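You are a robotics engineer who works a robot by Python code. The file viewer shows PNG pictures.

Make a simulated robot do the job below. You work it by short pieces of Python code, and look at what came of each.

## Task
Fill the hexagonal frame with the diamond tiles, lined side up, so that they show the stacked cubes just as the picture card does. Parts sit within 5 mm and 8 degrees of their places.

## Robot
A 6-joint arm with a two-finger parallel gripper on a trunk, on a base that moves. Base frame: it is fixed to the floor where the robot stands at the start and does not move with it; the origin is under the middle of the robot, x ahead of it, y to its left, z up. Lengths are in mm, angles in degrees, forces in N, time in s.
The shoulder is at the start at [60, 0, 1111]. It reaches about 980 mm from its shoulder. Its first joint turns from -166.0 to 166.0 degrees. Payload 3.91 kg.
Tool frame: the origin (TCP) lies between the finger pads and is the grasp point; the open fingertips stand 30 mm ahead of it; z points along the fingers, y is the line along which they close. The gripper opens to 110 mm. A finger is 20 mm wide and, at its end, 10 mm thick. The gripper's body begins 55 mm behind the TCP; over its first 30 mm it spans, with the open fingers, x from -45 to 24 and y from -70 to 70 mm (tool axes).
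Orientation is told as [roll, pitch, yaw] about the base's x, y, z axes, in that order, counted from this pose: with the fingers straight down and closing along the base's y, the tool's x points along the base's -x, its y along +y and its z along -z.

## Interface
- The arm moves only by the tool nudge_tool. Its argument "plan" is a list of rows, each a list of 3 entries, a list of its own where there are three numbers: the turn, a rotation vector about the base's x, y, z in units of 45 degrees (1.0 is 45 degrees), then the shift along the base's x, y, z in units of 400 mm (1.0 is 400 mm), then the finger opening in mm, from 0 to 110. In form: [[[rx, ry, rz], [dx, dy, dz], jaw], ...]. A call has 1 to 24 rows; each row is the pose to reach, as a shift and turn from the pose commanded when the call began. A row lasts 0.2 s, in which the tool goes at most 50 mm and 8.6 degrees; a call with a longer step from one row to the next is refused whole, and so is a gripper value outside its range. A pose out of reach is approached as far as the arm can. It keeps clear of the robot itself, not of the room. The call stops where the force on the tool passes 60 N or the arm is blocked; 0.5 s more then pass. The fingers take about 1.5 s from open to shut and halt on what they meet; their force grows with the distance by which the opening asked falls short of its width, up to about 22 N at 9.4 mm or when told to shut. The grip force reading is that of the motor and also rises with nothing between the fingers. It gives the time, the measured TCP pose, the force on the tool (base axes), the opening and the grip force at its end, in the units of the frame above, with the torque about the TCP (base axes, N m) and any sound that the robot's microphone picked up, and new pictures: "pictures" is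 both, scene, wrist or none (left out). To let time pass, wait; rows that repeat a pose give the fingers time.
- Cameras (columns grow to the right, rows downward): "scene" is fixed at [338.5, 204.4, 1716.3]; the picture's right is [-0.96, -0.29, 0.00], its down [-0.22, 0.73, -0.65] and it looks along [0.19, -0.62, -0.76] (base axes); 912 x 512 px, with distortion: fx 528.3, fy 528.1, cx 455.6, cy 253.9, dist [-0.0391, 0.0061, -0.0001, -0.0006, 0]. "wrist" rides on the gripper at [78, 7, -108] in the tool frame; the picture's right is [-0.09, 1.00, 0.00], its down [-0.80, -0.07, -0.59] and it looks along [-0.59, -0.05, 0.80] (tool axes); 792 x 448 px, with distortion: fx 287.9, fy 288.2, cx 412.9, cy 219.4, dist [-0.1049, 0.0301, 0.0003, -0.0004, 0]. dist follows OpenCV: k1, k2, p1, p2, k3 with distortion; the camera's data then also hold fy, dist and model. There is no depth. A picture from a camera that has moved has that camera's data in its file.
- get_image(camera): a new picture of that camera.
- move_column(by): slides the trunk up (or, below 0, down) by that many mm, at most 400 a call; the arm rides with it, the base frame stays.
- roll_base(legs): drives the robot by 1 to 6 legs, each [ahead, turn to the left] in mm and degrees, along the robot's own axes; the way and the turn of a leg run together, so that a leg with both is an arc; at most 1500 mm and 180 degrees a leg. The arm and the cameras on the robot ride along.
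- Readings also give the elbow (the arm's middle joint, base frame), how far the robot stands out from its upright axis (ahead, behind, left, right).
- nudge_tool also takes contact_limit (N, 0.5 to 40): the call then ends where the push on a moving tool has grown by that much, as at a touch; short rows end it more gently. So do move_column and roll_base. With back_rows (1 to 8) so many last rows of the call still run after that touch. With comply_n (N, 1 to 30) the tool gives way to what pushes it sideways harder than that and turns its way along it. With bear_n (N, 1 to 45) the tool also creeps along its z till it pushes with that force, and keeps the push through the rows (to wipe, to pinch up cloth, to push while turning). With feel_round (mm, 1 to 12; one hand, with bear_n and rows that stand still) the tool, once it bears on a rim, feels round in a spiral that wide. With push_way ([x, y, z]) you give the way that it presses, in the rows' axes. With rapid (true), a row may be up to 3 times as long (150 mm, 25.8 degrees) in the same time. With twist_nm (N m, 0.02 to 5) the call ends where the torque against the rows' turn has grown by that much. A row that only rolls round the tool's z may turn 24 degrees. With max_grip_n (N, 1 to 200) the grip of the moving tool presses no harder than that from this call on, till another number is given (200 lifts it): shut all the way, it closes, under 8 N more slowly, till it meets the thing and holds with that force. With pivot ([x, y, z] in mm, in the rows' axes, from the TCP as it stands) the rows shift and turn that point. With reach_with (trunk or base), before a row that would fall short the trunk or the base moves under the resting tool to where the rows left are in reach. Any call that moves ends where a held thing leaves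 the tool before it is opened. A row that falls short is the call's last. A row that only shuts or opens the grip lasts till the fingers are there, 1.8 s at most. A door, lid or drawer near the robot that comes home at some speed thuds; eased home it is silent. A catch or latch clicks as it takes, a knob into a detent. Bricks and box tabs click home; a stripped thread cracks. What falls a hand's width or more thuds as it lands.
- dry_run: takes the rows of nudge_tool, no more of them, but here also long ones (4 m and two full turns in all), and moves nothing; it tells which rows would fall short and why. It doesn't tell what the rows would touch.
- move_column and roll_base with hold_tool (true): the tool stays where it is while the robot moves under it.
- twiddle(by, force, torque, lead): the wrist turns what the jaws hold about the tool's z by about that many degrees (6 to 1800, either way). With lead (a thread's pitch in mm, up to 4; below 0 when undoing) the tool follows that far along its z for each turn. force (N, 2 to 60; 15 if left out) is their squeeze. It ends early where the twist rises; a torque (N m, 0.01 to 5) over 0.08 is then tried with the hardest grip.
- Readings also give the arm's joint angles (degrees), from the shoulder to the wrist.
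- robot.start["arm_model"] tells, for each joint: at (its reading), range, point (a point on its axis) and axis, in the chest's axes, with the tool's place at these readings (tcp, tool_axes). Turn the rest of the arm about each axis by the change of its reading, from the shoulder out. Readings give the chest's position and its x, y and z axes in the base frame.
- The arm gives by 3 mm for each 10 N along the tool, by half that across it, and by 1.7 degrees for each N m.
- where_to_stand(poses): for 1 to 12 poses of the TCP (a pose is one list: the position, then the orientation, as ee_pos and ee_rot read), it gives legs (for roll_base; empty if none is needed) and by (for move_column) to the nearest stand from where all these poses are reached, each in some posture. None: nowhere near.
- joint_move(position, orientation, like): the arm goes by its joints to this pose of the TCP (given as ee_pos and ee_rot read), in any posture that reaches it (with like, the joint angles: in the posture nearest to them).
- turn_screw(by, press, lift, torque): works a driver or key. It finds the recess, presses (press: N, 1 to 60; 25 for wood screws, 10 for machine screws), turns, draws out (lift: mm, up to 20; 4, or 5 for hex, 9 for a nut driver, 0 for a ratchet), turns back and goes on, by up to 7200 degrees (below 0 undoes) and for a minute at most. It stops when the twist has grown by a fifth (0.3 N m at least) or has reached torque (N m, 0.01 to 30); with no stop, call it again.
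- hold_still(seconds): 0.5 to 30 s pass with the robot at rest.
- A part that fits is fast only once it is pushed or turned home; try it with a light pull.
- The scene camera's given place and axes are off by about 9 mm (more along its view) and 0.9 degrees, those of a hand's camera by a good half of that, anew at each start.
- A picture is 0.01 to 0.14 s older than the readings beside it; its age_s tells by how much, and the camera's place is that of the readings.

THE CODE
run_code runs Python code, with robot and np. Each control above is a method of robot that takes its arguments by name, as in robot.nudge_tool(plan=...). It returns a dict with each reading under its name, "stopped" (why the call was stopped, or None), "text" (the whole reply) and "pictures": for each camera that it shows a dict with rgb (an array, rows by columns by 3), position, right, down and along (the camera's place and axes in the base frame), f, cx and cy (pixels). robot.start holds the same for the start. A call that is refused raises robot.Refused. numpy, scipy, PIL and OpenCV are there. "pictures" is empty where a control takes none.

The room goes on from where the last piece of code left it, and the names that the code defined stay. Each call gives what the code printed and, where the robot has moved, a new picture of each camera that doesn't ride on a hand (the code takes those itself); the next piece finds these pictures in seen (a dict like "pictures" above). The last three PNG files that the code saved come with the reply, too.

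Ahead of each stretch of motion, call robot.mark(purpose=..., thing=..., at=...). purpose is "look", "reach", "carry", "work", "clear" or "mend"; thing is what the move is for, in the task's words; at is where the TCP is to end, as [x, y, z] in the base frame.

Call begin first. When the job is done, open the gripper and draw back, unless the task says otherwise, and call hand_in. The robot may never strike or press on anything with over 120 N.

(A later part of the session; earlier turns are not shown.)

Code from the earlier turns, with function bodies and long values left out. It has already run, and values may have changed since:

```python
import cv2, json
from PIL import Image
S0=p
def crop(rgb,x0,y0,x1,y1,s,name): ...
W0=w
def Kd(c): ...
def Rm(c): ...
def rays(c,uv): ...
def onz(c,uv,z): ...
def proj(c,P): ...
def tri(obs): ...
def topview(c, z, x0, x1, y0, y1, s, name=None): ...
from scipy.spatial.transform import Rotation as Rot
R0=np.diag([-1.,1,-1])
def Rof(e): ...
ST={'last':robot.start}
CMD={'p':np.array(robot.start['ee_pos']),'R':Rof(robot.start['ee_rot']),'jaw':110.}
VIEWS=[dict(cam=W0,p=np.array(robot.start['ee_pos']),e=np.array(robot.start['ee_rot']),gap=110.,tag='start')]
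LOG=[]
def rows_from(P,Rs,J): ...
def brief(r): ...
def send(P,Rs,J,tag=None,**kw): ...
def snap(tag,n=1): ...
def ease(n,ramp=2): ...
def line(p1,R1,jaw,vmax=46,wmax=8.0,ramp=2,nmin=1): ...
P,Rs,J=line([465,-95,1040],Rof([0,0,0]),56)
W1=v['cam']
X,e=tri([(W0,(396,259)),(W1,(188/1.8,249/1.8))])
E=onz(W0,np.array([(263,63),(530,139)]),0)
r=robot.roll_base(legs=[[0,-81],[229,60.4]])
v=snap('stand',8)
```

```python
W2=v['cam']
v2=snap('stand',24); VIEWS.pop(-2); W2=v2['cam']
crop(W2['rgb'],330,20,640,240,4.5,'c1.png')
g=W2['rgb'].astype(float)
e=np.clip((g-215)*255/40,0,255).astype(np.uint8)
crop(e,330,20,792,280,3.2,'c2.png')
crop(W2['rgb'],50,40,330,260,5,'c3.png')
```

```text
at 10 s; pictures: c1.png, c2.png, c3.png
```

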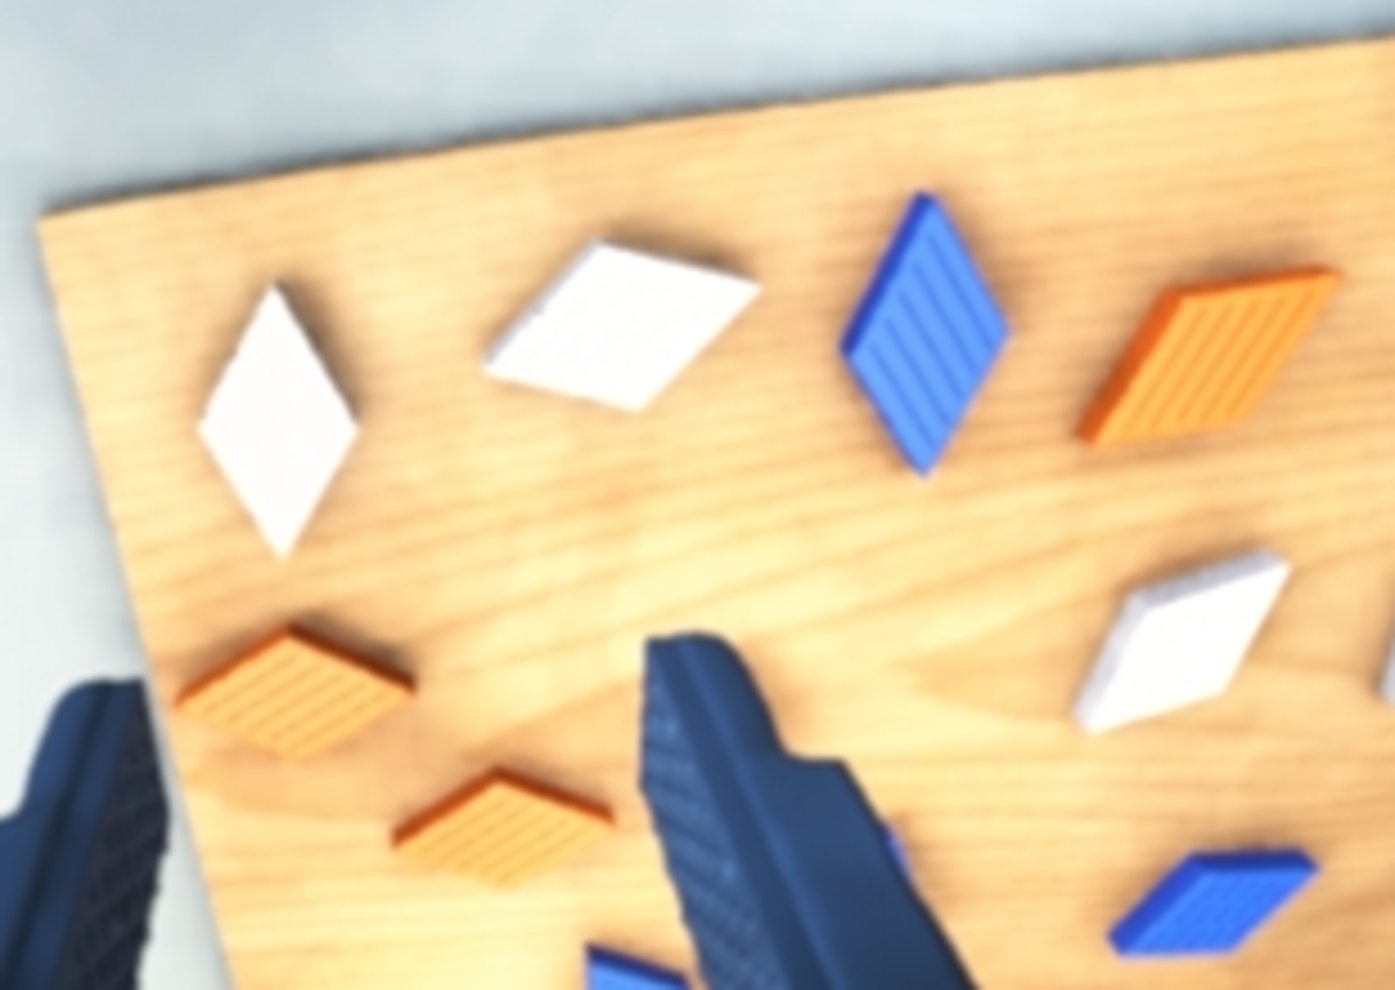

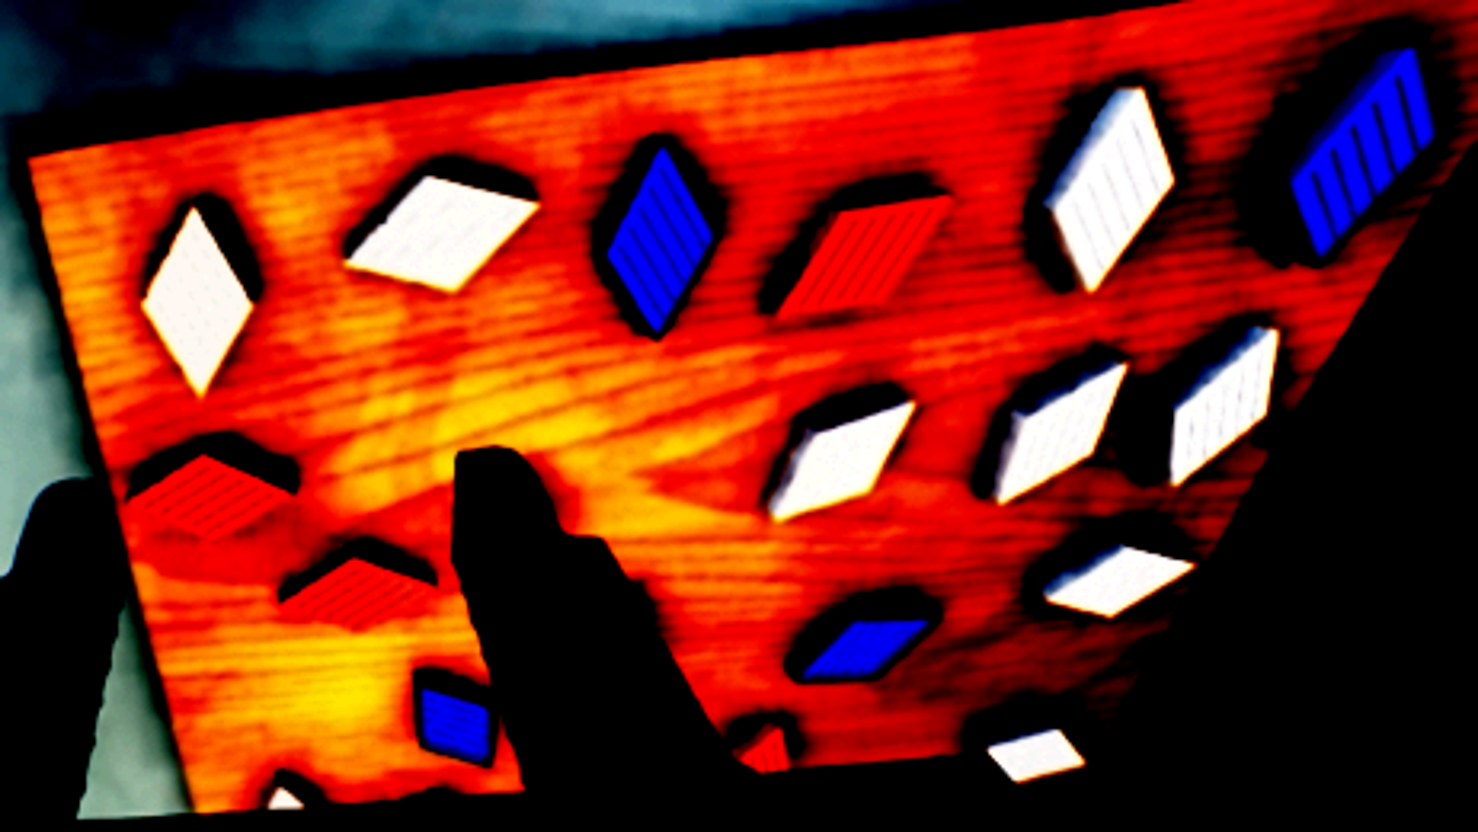

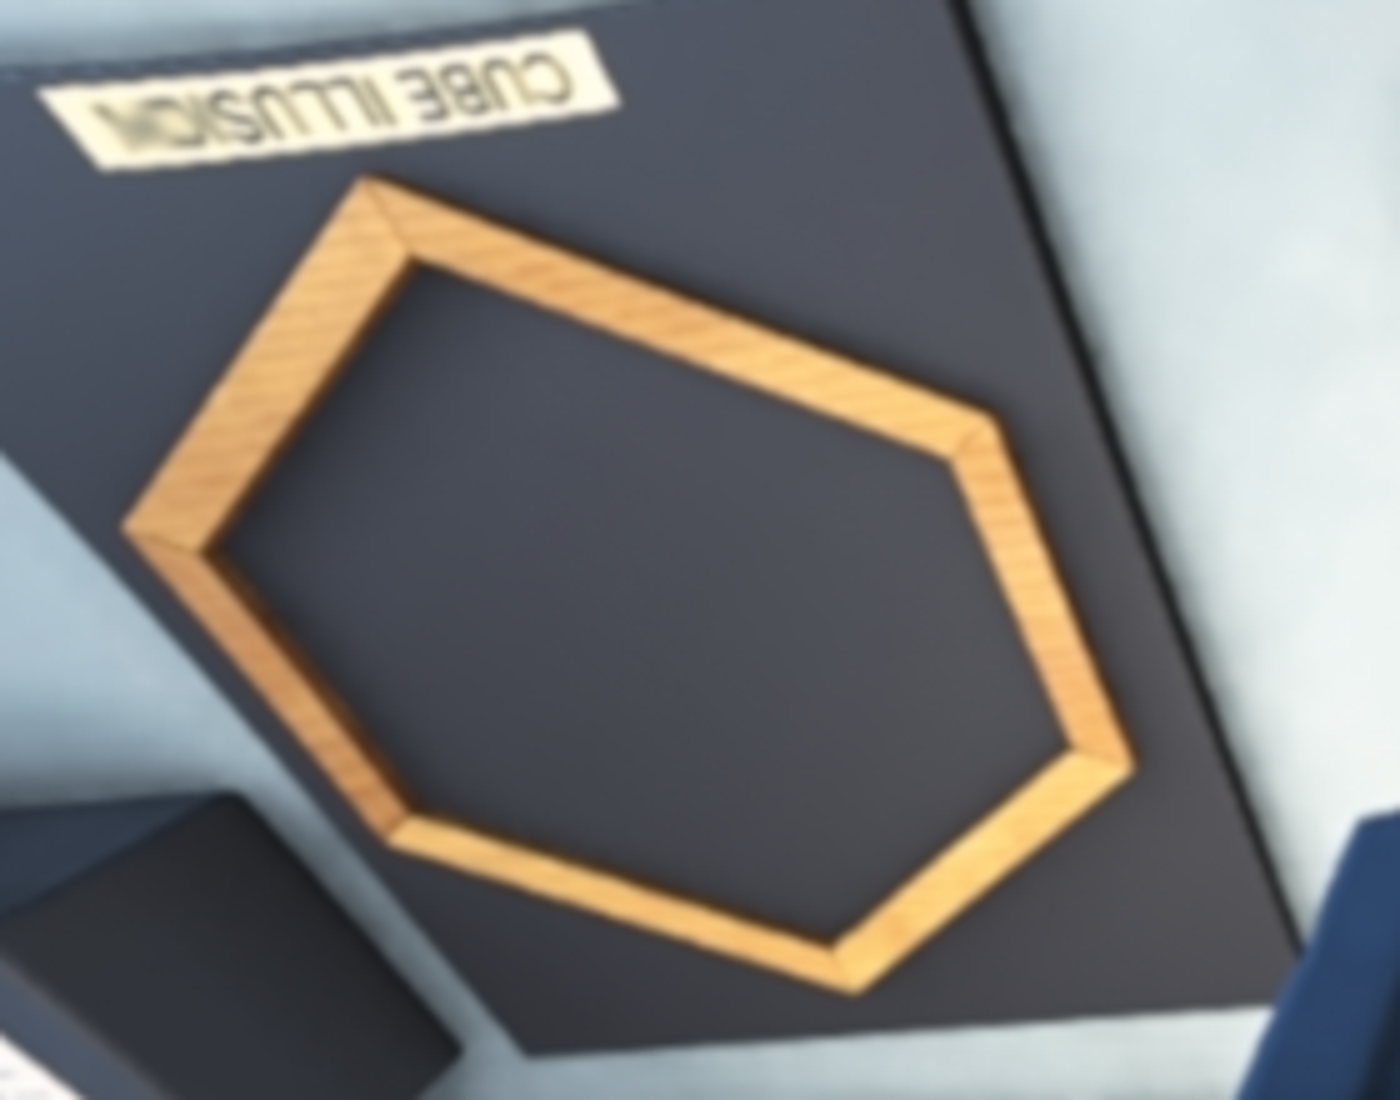

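```python
ims=[robot.get_image(camera='scene')['pictures']['scene'] for i in range(16)]
S1=dict(ims[0]); S1['rgb']=np.round(np.mean([i['rgb'] for i in ims],0)).astype(np.uint8)
g=np.mean([i['rgb'] for i in ims],0)
out=[]
for (x,y) in [(363,240),(459,291),(441,320),(349,351),(359,406),(317,385),(292,413),(264,388),(225,358)]:
    c=g[y-20:y+20,x-20:x+20].mean(2); m=np.median(c[16:24,16:24])
    out.append(cv2.resize(np.clip((c-m)*6+150,0,255).astype(np.uint8),None,fx=9,fy=9,interpolation=cv2.INTER_CUBIC))
Image.fromarray(np.vstack([np.hstack(out[i*3:i*3+3]) for i in range(3)])).save('c1.png')
```

```text
at 10 s; pictures: c1.png
```

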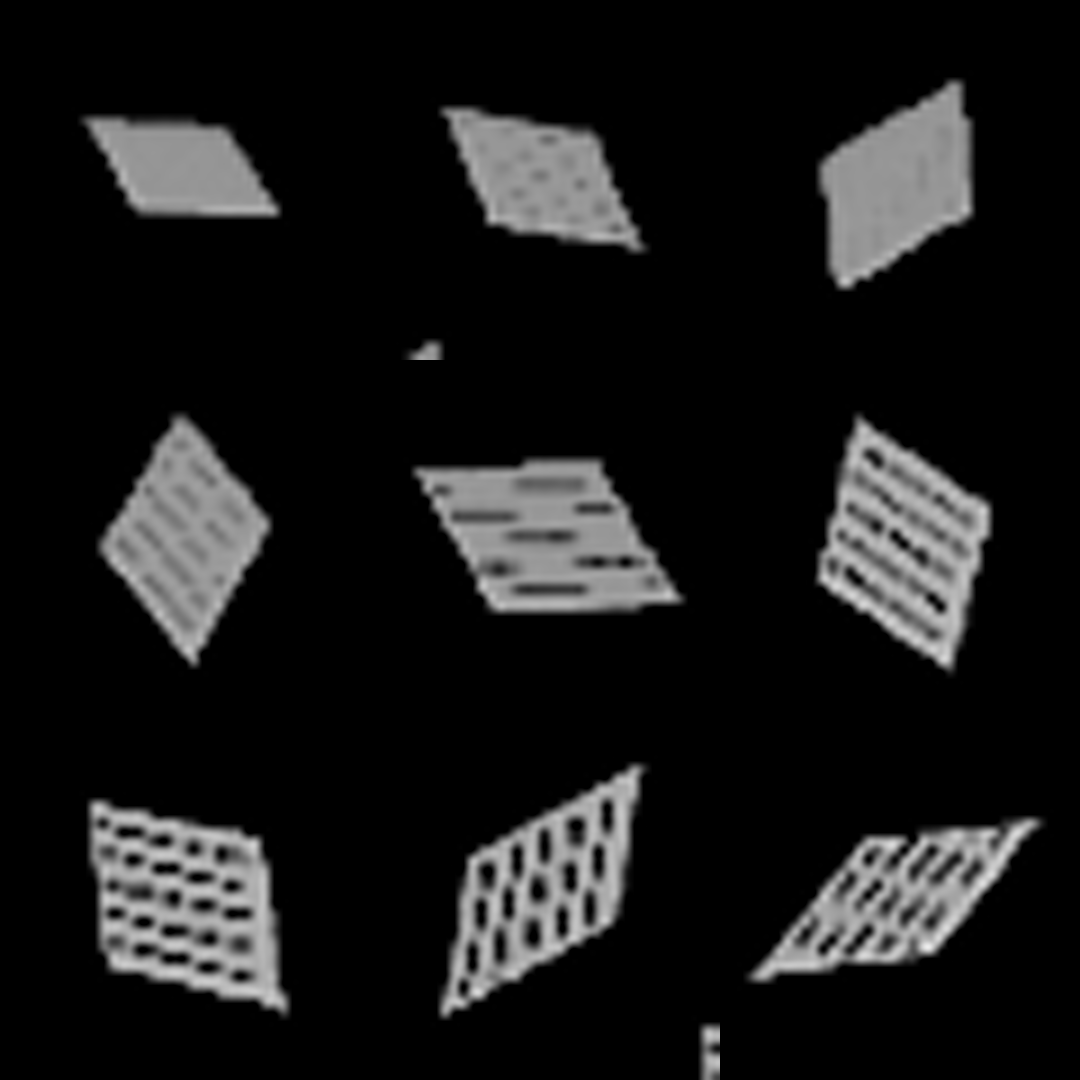

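```python
from scipy.optimize import least_squares
from scipy import ndimage as ndi
def seg(rgb):
    f=rgb.astype(float); R,G,B=f[...,0],f[...,1],f[...,2]
    return dict(b=(B-R>60),w=(f.min(2)>170)&(f.max(2)-f.min(2)<30),o=(R-B>125)&(G/np.maximum(R,1)<0.72))
tl=[('w',363,240),('w',459,291),('w',441,320),('w',349,351),('w',359,406),('w',317,385),('w',292,413),('w',264,388),('w',225,358),
    ('o',338,256),('o',398,278),('o',432,273),('o',385,301),('o',287,308),('o',385,368),
    ('b',358,274),('b',306,291),('b',345,303),('b',301,339),('b',414,344),('b',329,440)]
M=seg(S0['rgb']); T0=[]
for col,x,y in tl:
    m=ndi.binary_fill_holes(ndi.binary_closing(M[col],iterations=1)); lab,n=ndi.label(m)
    k=lab[y,x]; yy,xx=np.nonzero(lab==k)
    P_=onz(S0,np.c_[xx,yy],815)[:,:2]; c=P_.mean(0); w_,V=np.linalg.eigh(np.cov(P_.T))
    th=np.degrees(np.arctan2(V[1,1],V[0,1]))%180
    T0.append((col,c[0],c[1],th)); print(col,x,y,len(xx),c.round(0),round(th),(np.sqrt(w_*24)).round(0))
im=topview(W2,815,250,1050,-950,50,1.3,'c1.png')
# camera in tool frame, from the given data
for vv in VIEWS:
    Rt=Rof(vv['e']); print(np.round(Rt.T@(vv['cam']['position']-vv['p']),2), np.round(Rm(vv['cam'])@Rt,4).tolist())
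```

```text
w 363 240 167 [ 779. -516.] 165 [36. 66.]
w 459 291 222 [ 526. -438.] 153 [38. 64.]
w 441 320 257 [ 540. -354.] 81 [38. 66.]
w 349 351 299 [ 688. -237.] 118 [40. 65.]
w 359 406 366 [ 624. -138.] 171 [39. 66.]
w 317 385 360 [ 715. -152.] 137 [40. 67.]
w 292 413 393 [733. -89.] 156 [40. 67.]
w 264 388 373 [ 808. -121.] 76 [41. 69.]
w 225 358 313 [ 914. -152.] 51 [39. 69.]
o 338 256 211 [ 811. -452.] 59 [42. 67.]
o 398 278 465504 [ 594. -644.] 17 [2492. 3256.]
o 432 273 465504 [ 594. -644.] 17 [2492. 3256.]
o 385 301 465504 [ 594. -644.] 17 [2492. 3256.]
o 287 308 259 [ 854. -293.] 153 [39. 70.]
o 385 368 267 [ 607. -219.] 112 [37. 59.]
b 358 274 239 [ 749. -418.] 9 [42. 69.]
b 306 291 231 [ 837. -345.] 157 [39. 66.]
b 345 303 249 [ 744. -340.] 150 [39. 67.]
b 301 339 324 [ 791. -232.] 103 [41. 71.]
b 414 344 298 [ 573. -287.] 164 [38. 68.]
b 329 440 447 [648. -61.] 172 [40. 68.]
[  77.      8.51 -108.82] [[-0.0855, 0.9963, -0.002], [-0.8017, -0.0699, -0.5936], [-0.5915, -0.0492, 0.8047]]
[  78.69    6.51 -109.47] [[-0.0894, 0.996, -0.0025], [-0.8007, -0.0733, -0.5946], [-0.5923, -0.0512, 0.8041]]
[  77.28    8.04 -108.39] [[-0.0854, 0.9963, -0.0008], [-0.8013, -0.0691, -0.5942], [-0.592, -0.0501, 0.8043]]
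at 10 s; pictures: c1.png
```

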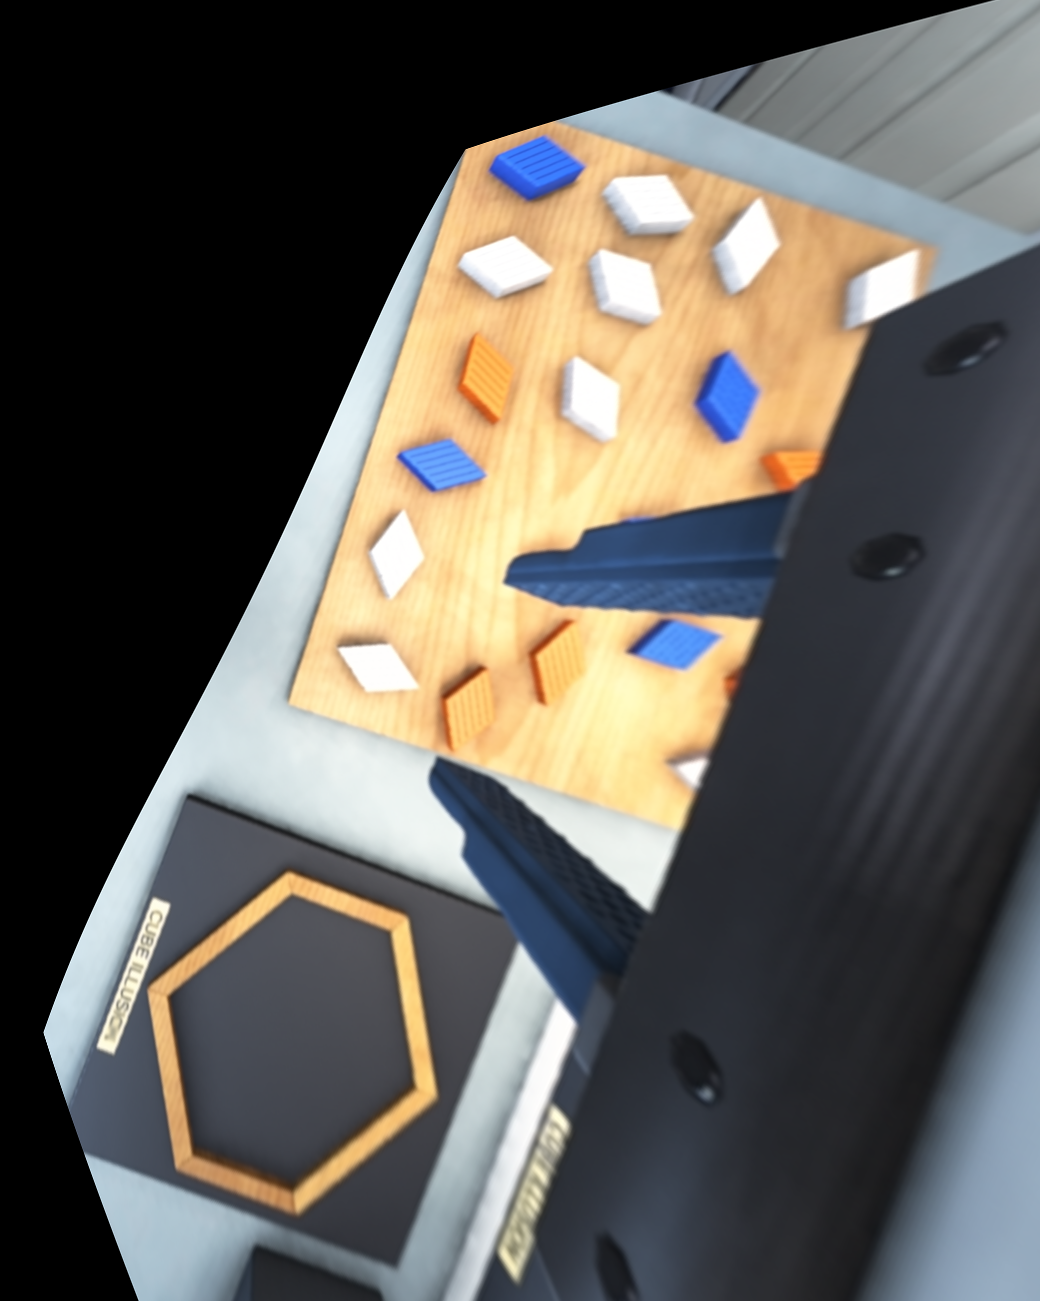

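```python
SQ3=np.sqrt(3)
CT=np.array([78,7.3,-108.3]); CR=np.array([[-0.0868,0.9962,-0.0018],[-0.8012,-0.0708,-0.5941],[-0.5919,-0.0502,0.8044]])
u_,s_,vt_=np.linalg.svd(CR); CR=u_@vt_
def orth(R): u,s,vt=np.linalg.svd(R); return u@vt
def rv2(r): return Rot.from_rotvec(r,degrees=True).as_matrix()
def mkcam(base,pos,R): 
    c=dict(base); c['position']=pos; c['right'],c['down'],c['along']=R; return c
def toolpose_from_cam(c):
    Rc=orth(Rm(c)); Rt=Rc.T@CR; return np.array(c['position'])-Rt@CT,Rt
def rot2(t): t=np.radians(t); return np.array([[np.cos(t),-np.sin(t)],[np.sin(t),np.cos(t)]])
def rhomb(x,y,th,a,z):
    q=np.array([[a*SQ3/2,0],[0,a/2],[-a*SQ3/2,0],[0,-a/2]])@rot2(th).T+[x,y]; return np.c_[q,np.full(4,z)]
def hexa(x,y,th,d1,d2,z):
    # local u right, v up ; th = direction of u ; d1 half width, d2 distance of slanted sides
    top=d2/np.cos(np.radians(30)); sd=top-d1/SQ3
    q=np.array([[d1,-sd],[d1,sd],[0,top],[-d1,sd],[-d1,-sd],[0,-top]])@rot2(th).T+[x,y]; return np.c_[q,np.full(6,z)]
def rect(x,y,th,L,W,z):
    q=np.array([[L,-W],[L,W],[-L,W],[-L,-W]])/2@rot2(th).T+[x,y]; return np.c_[q,np.full(4,z)]
# coarse point bundle
pts=[ # scene, W2(1.8 scale), W1 (1.8 scale), W0
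 ((492,292),(609,123),(188,249),(396,259)),((335,486),None,(855,371),None),((535,274),(427,55),None,(353,231)),((592,207),None,None,(203,200)),
 ((500,164),(279,451),None,None),((437,221),None,(163,451),None),((191,371),(1205,473),None,None),
 ((459,290),(705,204),(268,330),None),((441,319),(843,167),(377,341),None),((414,343),(966,171),(475,370),None),((329,439),(1358,120),(778,424),None),((359,405),(1220,142),(680,406),None),
 ((385,367),(1081,179),None,None),((432,272),(712,316),(287,408),None),((398,277),(794,371),(364,465),None),((349,350),(1071,296),None,None),((301,338),(1082,401),None,None),((358,273),(849,441),None,None),((292,412),(1283,265),None,None),((264,387),(1222,363),None,None),
 ((508,248),(441,220),None,None),((471,230),(497,348),(80,376),None),((477,192),(398,429),None,None),((525,179),(231,374),None,None),((557,194),(136,262),None,None),((557,231),(224,136),None,None)]
def wcam(vv,he,dv):
    p,Rt=vv['tp']; Rt=rv2(dv[3:])@Rt; p=p+dv[:3]
    Rc=CR@rv2(he[3:]).T
    return mkcam(vv['cam'],p+Rt@(CT+he[:3]),Rc@Rt.T)
def scam(sc): return mkcam(S0,S0['position']+sc[:3],orth(Rm(S0))@rv2(sc[3:]).T)
for vv in VIEWS: vv['tp']=toolpose_from_cam(vv['cam'])
def obsl(p,cams):
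    o=[]
    for k,(c,s) in enumerate(zip(cams,(1,1.8,1.8,1))):
        if p[k] is not None: o.append((c,(np.array(p[k])+.5)/s-.5))
    return o
def f(x,ret=False):
    he,sc,d=x[:6],x[6:12],x[12:30].reshape(3,6)
    cams=[scam(sc),wcam(VIEWS[2],he,d[2]),wcam(VIEWS[1],he,d[1]),wcam(VIEWS[0],he,d[0])]
    X=x[30:].reshape(-1,3); r=[]
    for p,Xi in zip(pts,X):
        for c,uv in obsl(p,cams): r+=list((proj(c,Xi)[0]-uv)/0.7)
    r+=list((X[7:20,2]-X[7:20,2].mean())/0.3)+list((X[20:,2]-X[20:,2].mean())/0.3)
    r+=list(he/[3,3,3,.35,.35,.35])+list(sc/[6,6,6,.6,.6,.6])+list(d[2]/[.7,.7,.7,.1,.1,.1])+list(d[1]/[3,3,.7,.1,.1,.25])+list(d[0]/[3,3,.7,.1,.1,.25])
    return np.array(r)
X0=[tri(obsl(p,[S0,W2,W1,W0]))[0] for p in pts]
s=least_squares(f,np.r_[np.zeros(30),np.ravel(X0)],loss='soft_l1')
x=s.x; print(np.sqrt(np.mean(s.fun**2)));print('he',x[:6].round(2),'sc',x[6:12].round(2));print(x[12:30].reshape(3,6).round(2));print(x[30:].reshape(-1,3).round(1))
xc=x.copy()
```

```text
0.6502622458062607
he [ 0.12 -2.56 -0.92 -0.29 -0.25 -0.17] sc [ 4.17  8.54 -4.34 -1.73 -0.5  -0.01]
[[ 1.27 -0.39  0.05  0.   -0.02 -0.02]
 [ 0.3   0.83 -0.01 -0.   -0.01  0.3 ]
 [-0.13 -0.09  0.01  0.02  0.   -0.01]]
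[[ 472.8 -492.7  811.5]
 [ 621.5  -17.8  810.5]
 [ 393.4 -565.9  810.6]
 [ 296.9 -824.2  813.5]
 [ 555.  -917.2  819.6]
 [ 651.3 -658.6  818.2]
 [ 982.7 -132.3  809.4]
 [ 537.6 -461.9  824.9]
 [ 553.5 -377.5  824.9]
 [ 586.4 -309.8  824.9]
 [ 658.6  -82.1  824.8]
 [ 634.5 -157.6  824.8]
 [ 621.1 -242.5  824.9]
 [ 609.  -493.7  824.8]
 [ 677.  -459.5  824.8]
 [ 702.7 -257.1  824.9]
 [ 806.6 -255.9  824.9]
 [ 763.5 -445.2  824.8]
 [ 745.  -107.7  824.9]
 [ 821.4 -141.1  824.8]
 [ 469.5 -619.7  821.1]
 [ 562.9 -651.9  821.2]
 [ 585.8 -786.9  821.1]
 [ 479.8 -872.2  821.1]
 [ 389.5 -839.2  821.1]
 [ 368.  -703.9  821.1]]
at 10 s; pictures: none, as the robot has not moved
```

```python
BODY=np.array([(0,448),(105,448),(165,362),(166,349),(211,282),(275,272),(520,255),(640,253),(699,320),(694,333),(716,340),(792,420),(792,448)],np.int32)
def gripmask(vv,he=np.zeros(6),held=None):
    m=np.zeros((448,792),np.uint8); cv2.fillPoly(m,[BODY],1)
    c=mkcam(vv['cam'],CT+he[:3],CR@rv2(he[3:]).T); g=vv['gap']/2
    for s in (1,-1):
        for (xa,ya,yb,za,zb) in [(11,0,11,-10,30.5),(12.5,0,18,-60,1)]:
            B=np.array([[x,s*(g+y),z] for x in(-xa,xa) for y in (ya,yb) for z in (za,zb)])
            cv2.fillConvexPoly(m,cv2.convexHull(np.round(proj(c,B)).astype(np.int32)),1)
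    return m
def norm_xy(c,uv):
    K,d=Kd(c)
    return cv2.undistortPointsIter(np.array(uv,float).reshape(-1,1,2),K,d,None,None,(3,50,1e-9)).reshape(-1,2)
def find_edge(img,c,A,B,mask=None,Rr=2.5,trim=0.14,want=None,minc=12,step=1.0):
    """subpixel points of the edge near the projection of AB. want(ci,co)-> weight"""
    if min((A-c['position'])@c['along'],(B-c['position'])@c['along'])<20: return None
    n_=(np.array([A,B])-c['position'])@Rm(c).T
    if ((n_[:,0]**2+n_[:,1]**2)/n_[:,2]**2).min()>3.6: return None
    L=np.linalg.norm(np.diff(proj(c,[A,B]),axis=0))
    if L<5 or L>2000: return None
    tr=min(trim,5/L) if L>35 else max(trim,2.2/L)
    n=max(3,int(L*(1-2*tr)/step)); t=np.linspace(tr,1-tr,n); P3=A+(B-A)*t[:,None]
    uv=proj(c,P3); tg=np.gradient(uv,axis=0); tg/=np.linalg.norm(tg,axis=1,keepdims=True); nr=np.c_[tg[:,1],-tg[:,0]]
    n3=(P3-c['position'])@Rm(c).T
    ok=(uv[:,0]>Rr+3)&(uv[:,0]<img.shape[1]-Rr-4)&(uv[:,1]>Rr+3)&(uv[:,1]<img.shape[0]-Rr-4)&((n3[:,0]**2+n3[:,1]**2)/n3[:,2]**2<3.6)
    if mask is not None:
        ii=np.clip(np.round(uv).astype(int),0,[img.shape[1]-1,img.shape[0]-1]); ok&=mask[ii[:,1],ii[:,0]]==0
    if ok.sum()<5: return None
    idx=np.nonzero(ok)[0]; out=[]
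    o=np.arange(-Rr-2,Rr+2.01,0.25)
    runs=np.split(idx,np.nonzero(np.diff(idx)>1)[0]+1)
    for run in runs:
        if len(run)<4: continue
        for ch in np.array_split(run,max(1,int(round(len(run)/9)))):
            XY=uv[ch][:,None,:]+nr[ch][:,None,:]*o[None,:,None]
            pr=cv2.remap(img,XY[...,0].astype(np.float32),XY[...,1].astype(np.float32),cv2.INTER_CUBIC).mean(0)
            d=ndi.gaussian_filter1d(pr,1.5,axis=0,order=1)*4
            g=np.linalg.norm(d,axis=1) if want is None else np.maximum(d@want,0)
            pk=[i for i in range(8,len(o)-8) if g[i]>=g[i-1] and g[i]>g[i+1] and g[i]>minc]
            if not pk: continue
            i=max(pk,key=lambda i:g[i]*np.exp(-o[i]**2/(2*(0.6*Rr)**2)))
            de=(g[i-1]-g[i+1])/(2*(g[i-1]-2*g[i]+g[i+1])); off=o[i]+0.25*de
            m=ch[len(ch)//2]; out.append(np.r_[uv[m]+nr[m]*off,g[i],len(ch)])
    return np.array(out) if out else None
def line_res(c,A,B,xy):
    R=Rm(c); a=R@(A-c['position']); b=R@(B-c['position']); l=np.cross(a,b); l/=np.hypot(l[0],l[1])
    return (xy@l[:2]+l[2])*c['f']
def prism_edges(top,h,c,inner=False):
    """list of (key,A,B): top edges and visible bottom edges. polygon is ccw"""
    E=[];n=len(top)
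    for i in range(n):
        A,B=top[i],top[(i+1)%n]; d=B-A; nr=np.array([d[1],-d[0],0])*(-1 if inner else 1); nr/=np.linalg.norm(nr)
        vis=(c['position']-(A+B)/2)@nr>0
        m=(A+B)/2; pa=proj(c,[A,B,m,m-[0,0,h]]); tg=pa[1]-pa[0]; tg/=np.linalg.norm(tg)+1e-9
        wd=abs(np.cross(tg,pa[3]-pa[2])) if vis else 0
        E.append((i,0,wd))
        if vis: E.append((i,1,wd))
    return E
def edge3(top,h,i,lo): 
    dz=np.array([0,0,h*lo]); return top[i]-dz,top[(i+1)%len(top)]-dz
PAR={'he':xc[:6].copy(),'sc':xc[6:12].copy(),'v0':xc[24:30].copy(),'v1':xc[18:24].copy(),'v2':xc[12:18].copy(),
     'tile':np.array([38.,9.,824.8]), 'frame':np.array([476.,-745.5,-109.8,101.,84.5,12.,821.,4.]), }
cS=scam(PAR['sc'])
COL=[]
for k,(col,x_,y_) in enumerate(tl):
    th=T0[k][3]; th={10:68,11:62,12:146}.get(k,th)
    p=onz(cS,[(x_-0.2,y_-1)],824.8)[0]
    if k not in (10,11,12):
        p=onz(cS,proj(S0,[[T0[k][1],T0[k][2],815]])-[0,0.6],824.8)[0]
    PAR['t%d'%k]=np.array([p[0],p[1],th]); COL.append(col)
def objs(P):
    O={}
    a,h,z=P['tile']
    for k in range(21): O['t%d'%k]=(rhomb(*P['t%d'%k],a,z),h,False)
    x,y,th,d1,d2,rw,zf,hf=P['frame']
    O['fi']=(hexa(x,y,th,d1,d2,zf),hf,True); O['fo']=(hexa(x,y,th,d1+rw,d2+rw,zf),hf,False)
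    return O
def camof(P,vn): return scam(P['sc']) if vn=='S' else wcam(VIEWS[vn],P['he'],P['v%d'%vn])
def overlay(c,rgb,O,box,s,name,pts=None,mask=None,bottom=True):
    x0,y0,x1,y1=box
    im=cv2.resize(rgb[y0:y1,x0:x1],None,fx=s,fy=s,interpolation=cv2.INTER_CUBIC)
    tp=lambda uv:np.round(((uv-[x0,y0]+.5)*s-.5)*16).astype(np.int32)
    for k,(top,h,inner) in O.items():
        n3=(top-c['position'])@Rm(c).T
        if n3[:,2].min()<10 or ((n3[:,0]**2+n3[:,1]**2)/n3[:,2]**2).max()>5: continue
        for i,lo,wd in prism_edges(top,h,c,inner):
            if lo and not bottom: continue
            A,B=edge3(top,h,i,lo); cv2.polylines(im,[tp(proj(c,A+(B-A)*np.linspace(0,1,8)[:,None]))],False,(255,0,0) if not lo else (255,0,255),1,cv2.LINE_AA,4)
    if pts is not None:
        for q in pts: cv2.circle(im,tuple(int(a) for a in tp(q)),24,(0,255,0),-1,cv2.LINE_AA,4)
    if mask is not None:
        for cn in cv2.findContours(mask,cv2.RETR_LIST,cv2.CHAIN_APPROX_SIMPLE)[0]: cv2.polylines(im,[tp(cn[:,0].astype(float))],True,(255,255,0),1,cv2.LINE_AA,4)
    if name: Image.fromarray(im).save(name)
    return im
Xf=xc[30:].reshape(-1,3)[20:]; print(Xf.mean(0), np.linalg.norm(Xf-np.roll(Xf,1,0),axis=1))
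O=objs(PAR)
overlay(cS,S0['rgb'],O,(180,150,600,490),3,'c1.png');
overlay(camof(PAR,2),W2['rgb'],O,(0,0,792,320),2,'c2.png',mask=gripmask(VIEWS[2],PAR['he']));
```

```text
[ 475.90321341 -745.61550022  821.1462605 ] [131.86246304  98.81690326 136.90469521 136.02010891  96.14385872
 137.0025758 ]
at 10 s; pictures: c1.png, c2.png
```

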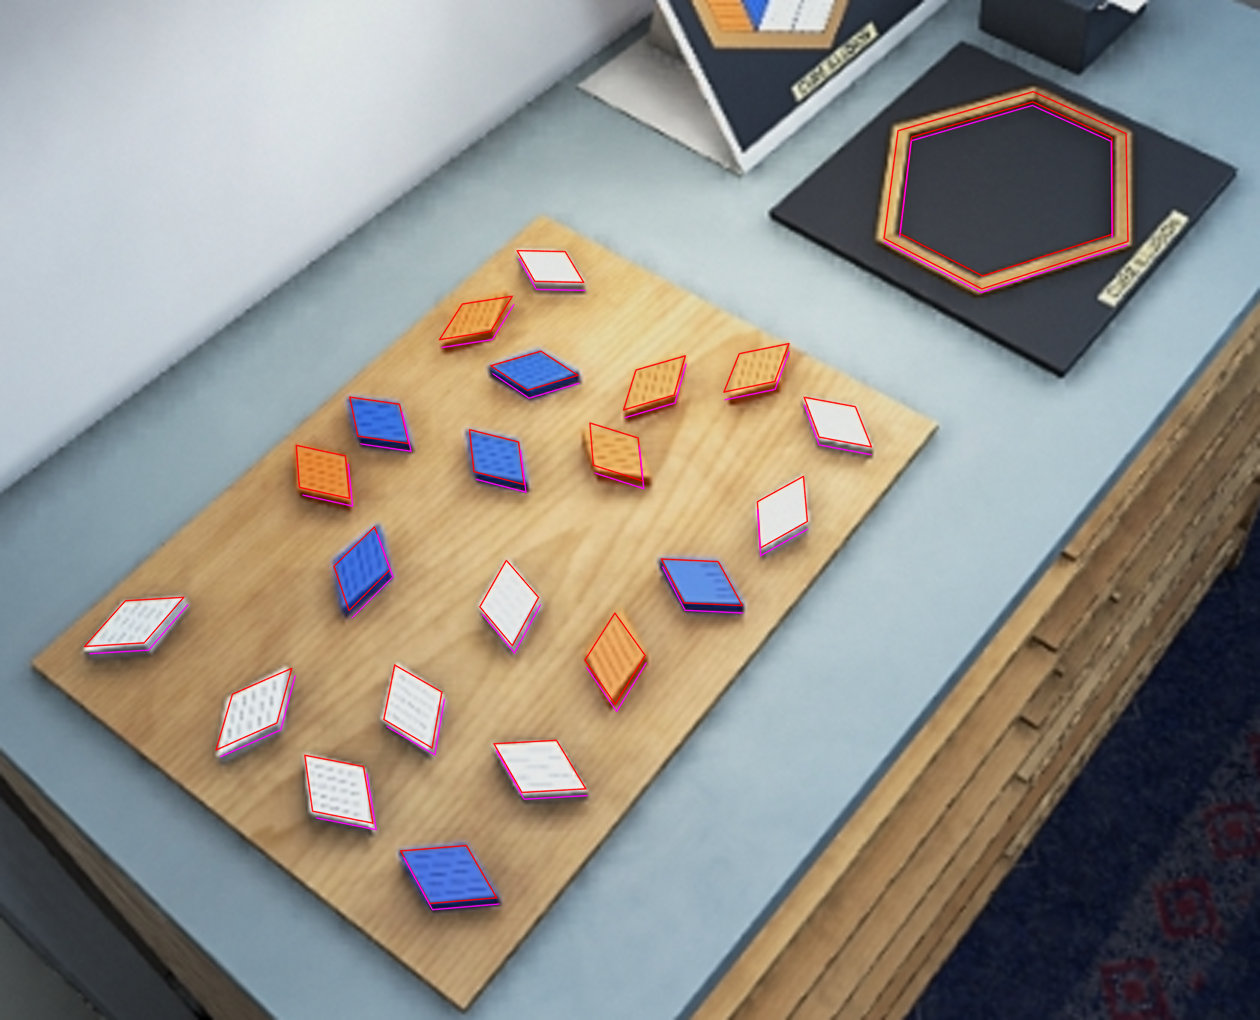

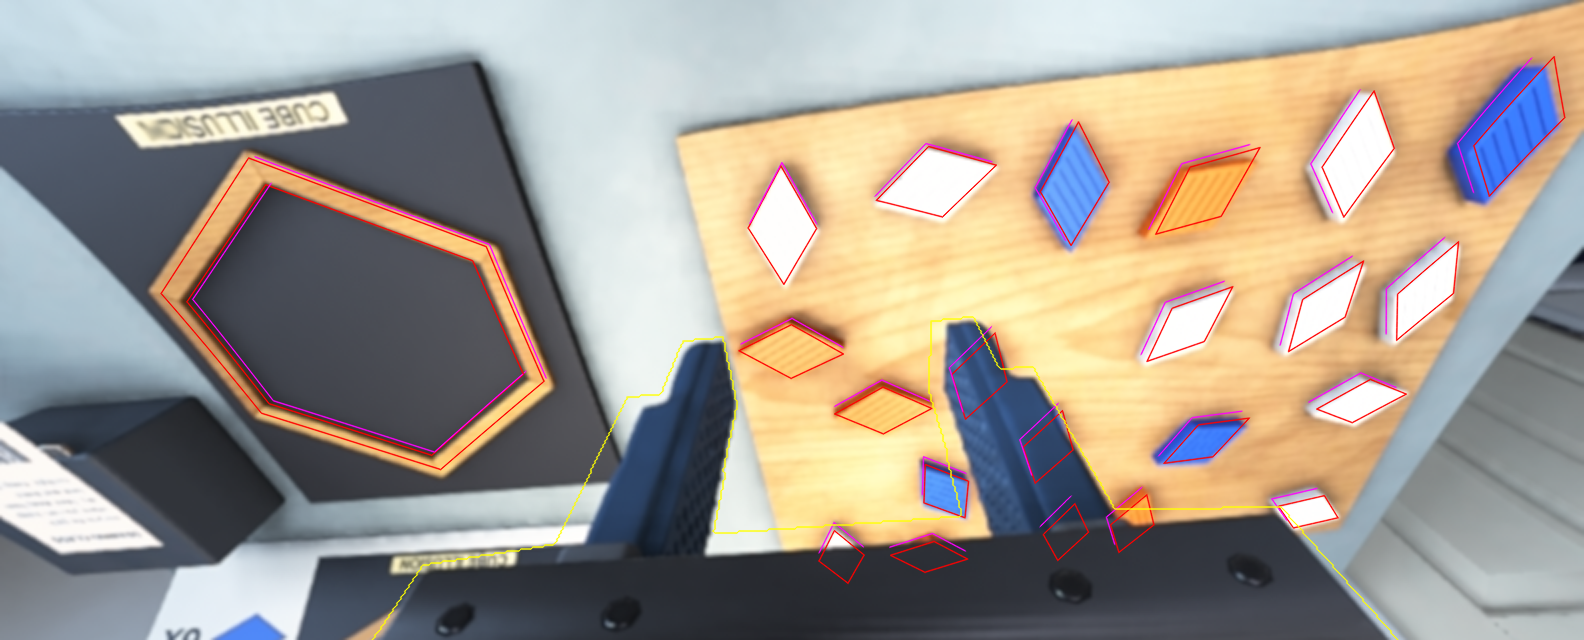

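```python
def imgof(vn): return (S0 if vn=='S' else VIEWS[vn]['cam'])['rgb'].astype(np.float32)
def maskof(vn,P,dil=5):
    if vn=='S': return None
    return cv2.dilate(gripmask(VIEWS[vn],P['he']),np.ones((2*dil+1,)*2,np.uint8))
def measure(P,vn,names,Rr=2.5,wmin=2.6):
    c=camof(P,vn); O=objs(P); img=imgof(vn); mask=maskof(vn,P); ob=[]
    for nm in names:
        top,h,inner=O[nm]
        if (top.mean(0)-c['position'])@c['along']<30: continue
        for i,lo,wd in prism_edges(top,h,c,inner):
            fr=nm[0]=='f'
            if fr and lo: continue
            if not fr and ((lo and wd<wmin) or 0.6<wd<wmin): continue
            A,B=edge3(top,h,i,lo)
            e=find_edge(img,c,A,B,mask,Rr=Rr if (wd<0.6 or fr) else min(Rr,max(1.5,wd*0.6)),minc=7)
            if e is not None: ob.append(dict(v=vn,o=nm,i=i,lo=lo,uv=e[:,:2],xy=norm_xy(c,e[:,:2]),g=e[:,2],wd=wd))
    return ob
def solve(P,OB,free,prior,sig=0.35,verbose=True,extra=None):
    sl={};n=0
    for k in free: sl[k]=slice(n,n+len(P[k])); n+=len(P[k])
    vs=set(o['v'] for o in OB)
    def unpack(x):
        Q=dict(P)
        for k in free: Q[k]=x[sl[k]]
        return Q
    def f(x):
        Q=unpack(x); O=objs(Q); C={v:camof(Q,v) for v in vs}; r=[]
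        for o in OB:
            top,h,_=O[o['o']]; r.append(line_res(C[o['v']],*edge3(top,h,o['i'],o['lo']),o['xy'])/sig*o.get('w',1))
        r=np.concatenate(r); r=np.sign(r)*np.sqrt(2*np.log1p(r*r/2)*1.0)
        pr=[(Q[k]-m)/s for k,(m,s) in prior.items() if k in free]
        if extra: pr.append(extra(Q))
        return np.concatenate([r]+pr)
    s=least_squares(f,np.concatenate([P[k] for k in free]),method='lm' if n<60 else 'trf',max_nfev=25*(n+1) if n<60 else 25,x_scale=1.0)
    cov=np.linalg.pinv(s.jac.T@s.jac); sd={k:np.sqrt(np.diag(cov))[sl[k]] for k in free}
    if verbose: print('n',len(s.fun),'rms',np.sqrt(np.mean(s.fun**2)).round(2))
    return unpack(s.x),sd
PRI={'he':(0,np.array([3,3,3,.35,.35,.35])),'sc':(0,np.array([6,6,6,.8,.8,.8])),'v0':(0,np.array([3,3,.7,.1,.1,.25])),'v1':(0,np.array([3,3,.7,.1,.1,.25])),'v2':(0,np.array([.7,.7,.7,.1,.1,.1])),
     'frame':(np.array([476.,-745.5,-109.8,102.,89,14.,821.,4.]),np.array([50,50,50,50,50,50,50,.01]))}
PAR['frame']=np.array([476.,-745.5,-109.8,102.,88.5,14.,821.,4.]); PAR['tile']=np.array([38.5,10.,824.8])
PAR['t12'][2]=152
for k in range(21): PRI['t%d'%k]=(PAR['t%d'%k].copy(),np.array([5,5,8.]))
TN=['t%d'%k for k in range(21)]
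import time
for it,Rr in enumerate((3.5,3,2.5,2)):
    t=time.time()
    OB=measure(PAR,'S',TN+['fi','fo'],Rr,2.2)+measure(PAR,2,TN+['fi','fo'],Rr)+measure(PAR,1,TN+['fi','fo'],Rr)+measure(PAR,0,['fi','fo'],Rr)
    PAR,SD=solve(PAR,OB,['he','sc','v0','v1','v2','tile','frame']+TN,PRI)
    print(time.time()-t,PAR['tile'].round(2),PAR['frame'].round(2))
for k in ['he','sc','v0','v1','v2','tile','frame']: print(k,PAR[k].round(2),SD[k].round(2))
O=objs(PAR)
overlay(camof(PAR,'S'),S0['rgb'],O,(180,150,600,490),3,'c1.png',pts=np.vstack([o['uv'] for o in OB if o['v']=='S']));
overlay(camof(PAR,2),W2['rgb'],O,(0,0,792,320),2,'c2.png',pts=np.vstack([o['uv'] for o in OB if o['v']==2]));
crop((255*(W2['rgb']/255.)**0.6).astype(np.uint8),280,145,580,290,5,'c3.png')
```

```text
n 605 rms 0.73
29.816506385803223 [ 40.34  10.92 825.28] [ 476.39 -744.13 -110.48  104.14   86.62   14.31  821.83    4.  ]
n 635 rms 0.67
20.300732135772705 [ 40.11  11.08 824.9 ] [ 476.5  -744.23 -110.45  104.18   86.63   14.3   821.76    4.  ]
n 634 rms 0.67
16.40685272216797 [ 40.11  11.08 824.99] [ 476.48 -744.22 -110.45  104.19   86.63   14.31  821.78    4.  ]
n 633 rms 0.64
22.009857892990112 [ 40.11  11.05 824.99] [ 476.47 -744.22 -110.45  104.19   86.64   14.31  821.78    4.  ]
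he [ 0.33 -3.09  0.29 -0.34 -0.26 -0.29] [1.4  1.4  2.75 0.09 0.1  0.19]
sc [ 9.19  2.72  1.25 -1.38 -0.16  0.01] [2.94 3.07 3.69 0.14 0.12 0.19]
v0 [ 0.98 -1.19  0.07 -0.01 -0.01 -0.02] [2.61 2.41 0.69 0.1  0.1  0.25]
v1 [ 1.28  1.97 -0.46 -0.03 -0.02  0.09] [1.54 1.57 0.58 0.08 0.09 0.1 ]
v2 [-0.21 -0.15  0.38  0.07 -0.02  0.02] [0.67 0.67 0.58 0.08 0.08 0.09]
tile [ 40.11  11.05 824.99] [0.18 0.13 3.22]
frame [ 476.47 -744.22 -110.45  104.19   86.64   14.31  821.78    4.  ] [1.81 2.28 0.2  0.52 0.4  0.11 3.26 0.01]
at 10 s; pictures: c1.png, c2.png, c3.png
```

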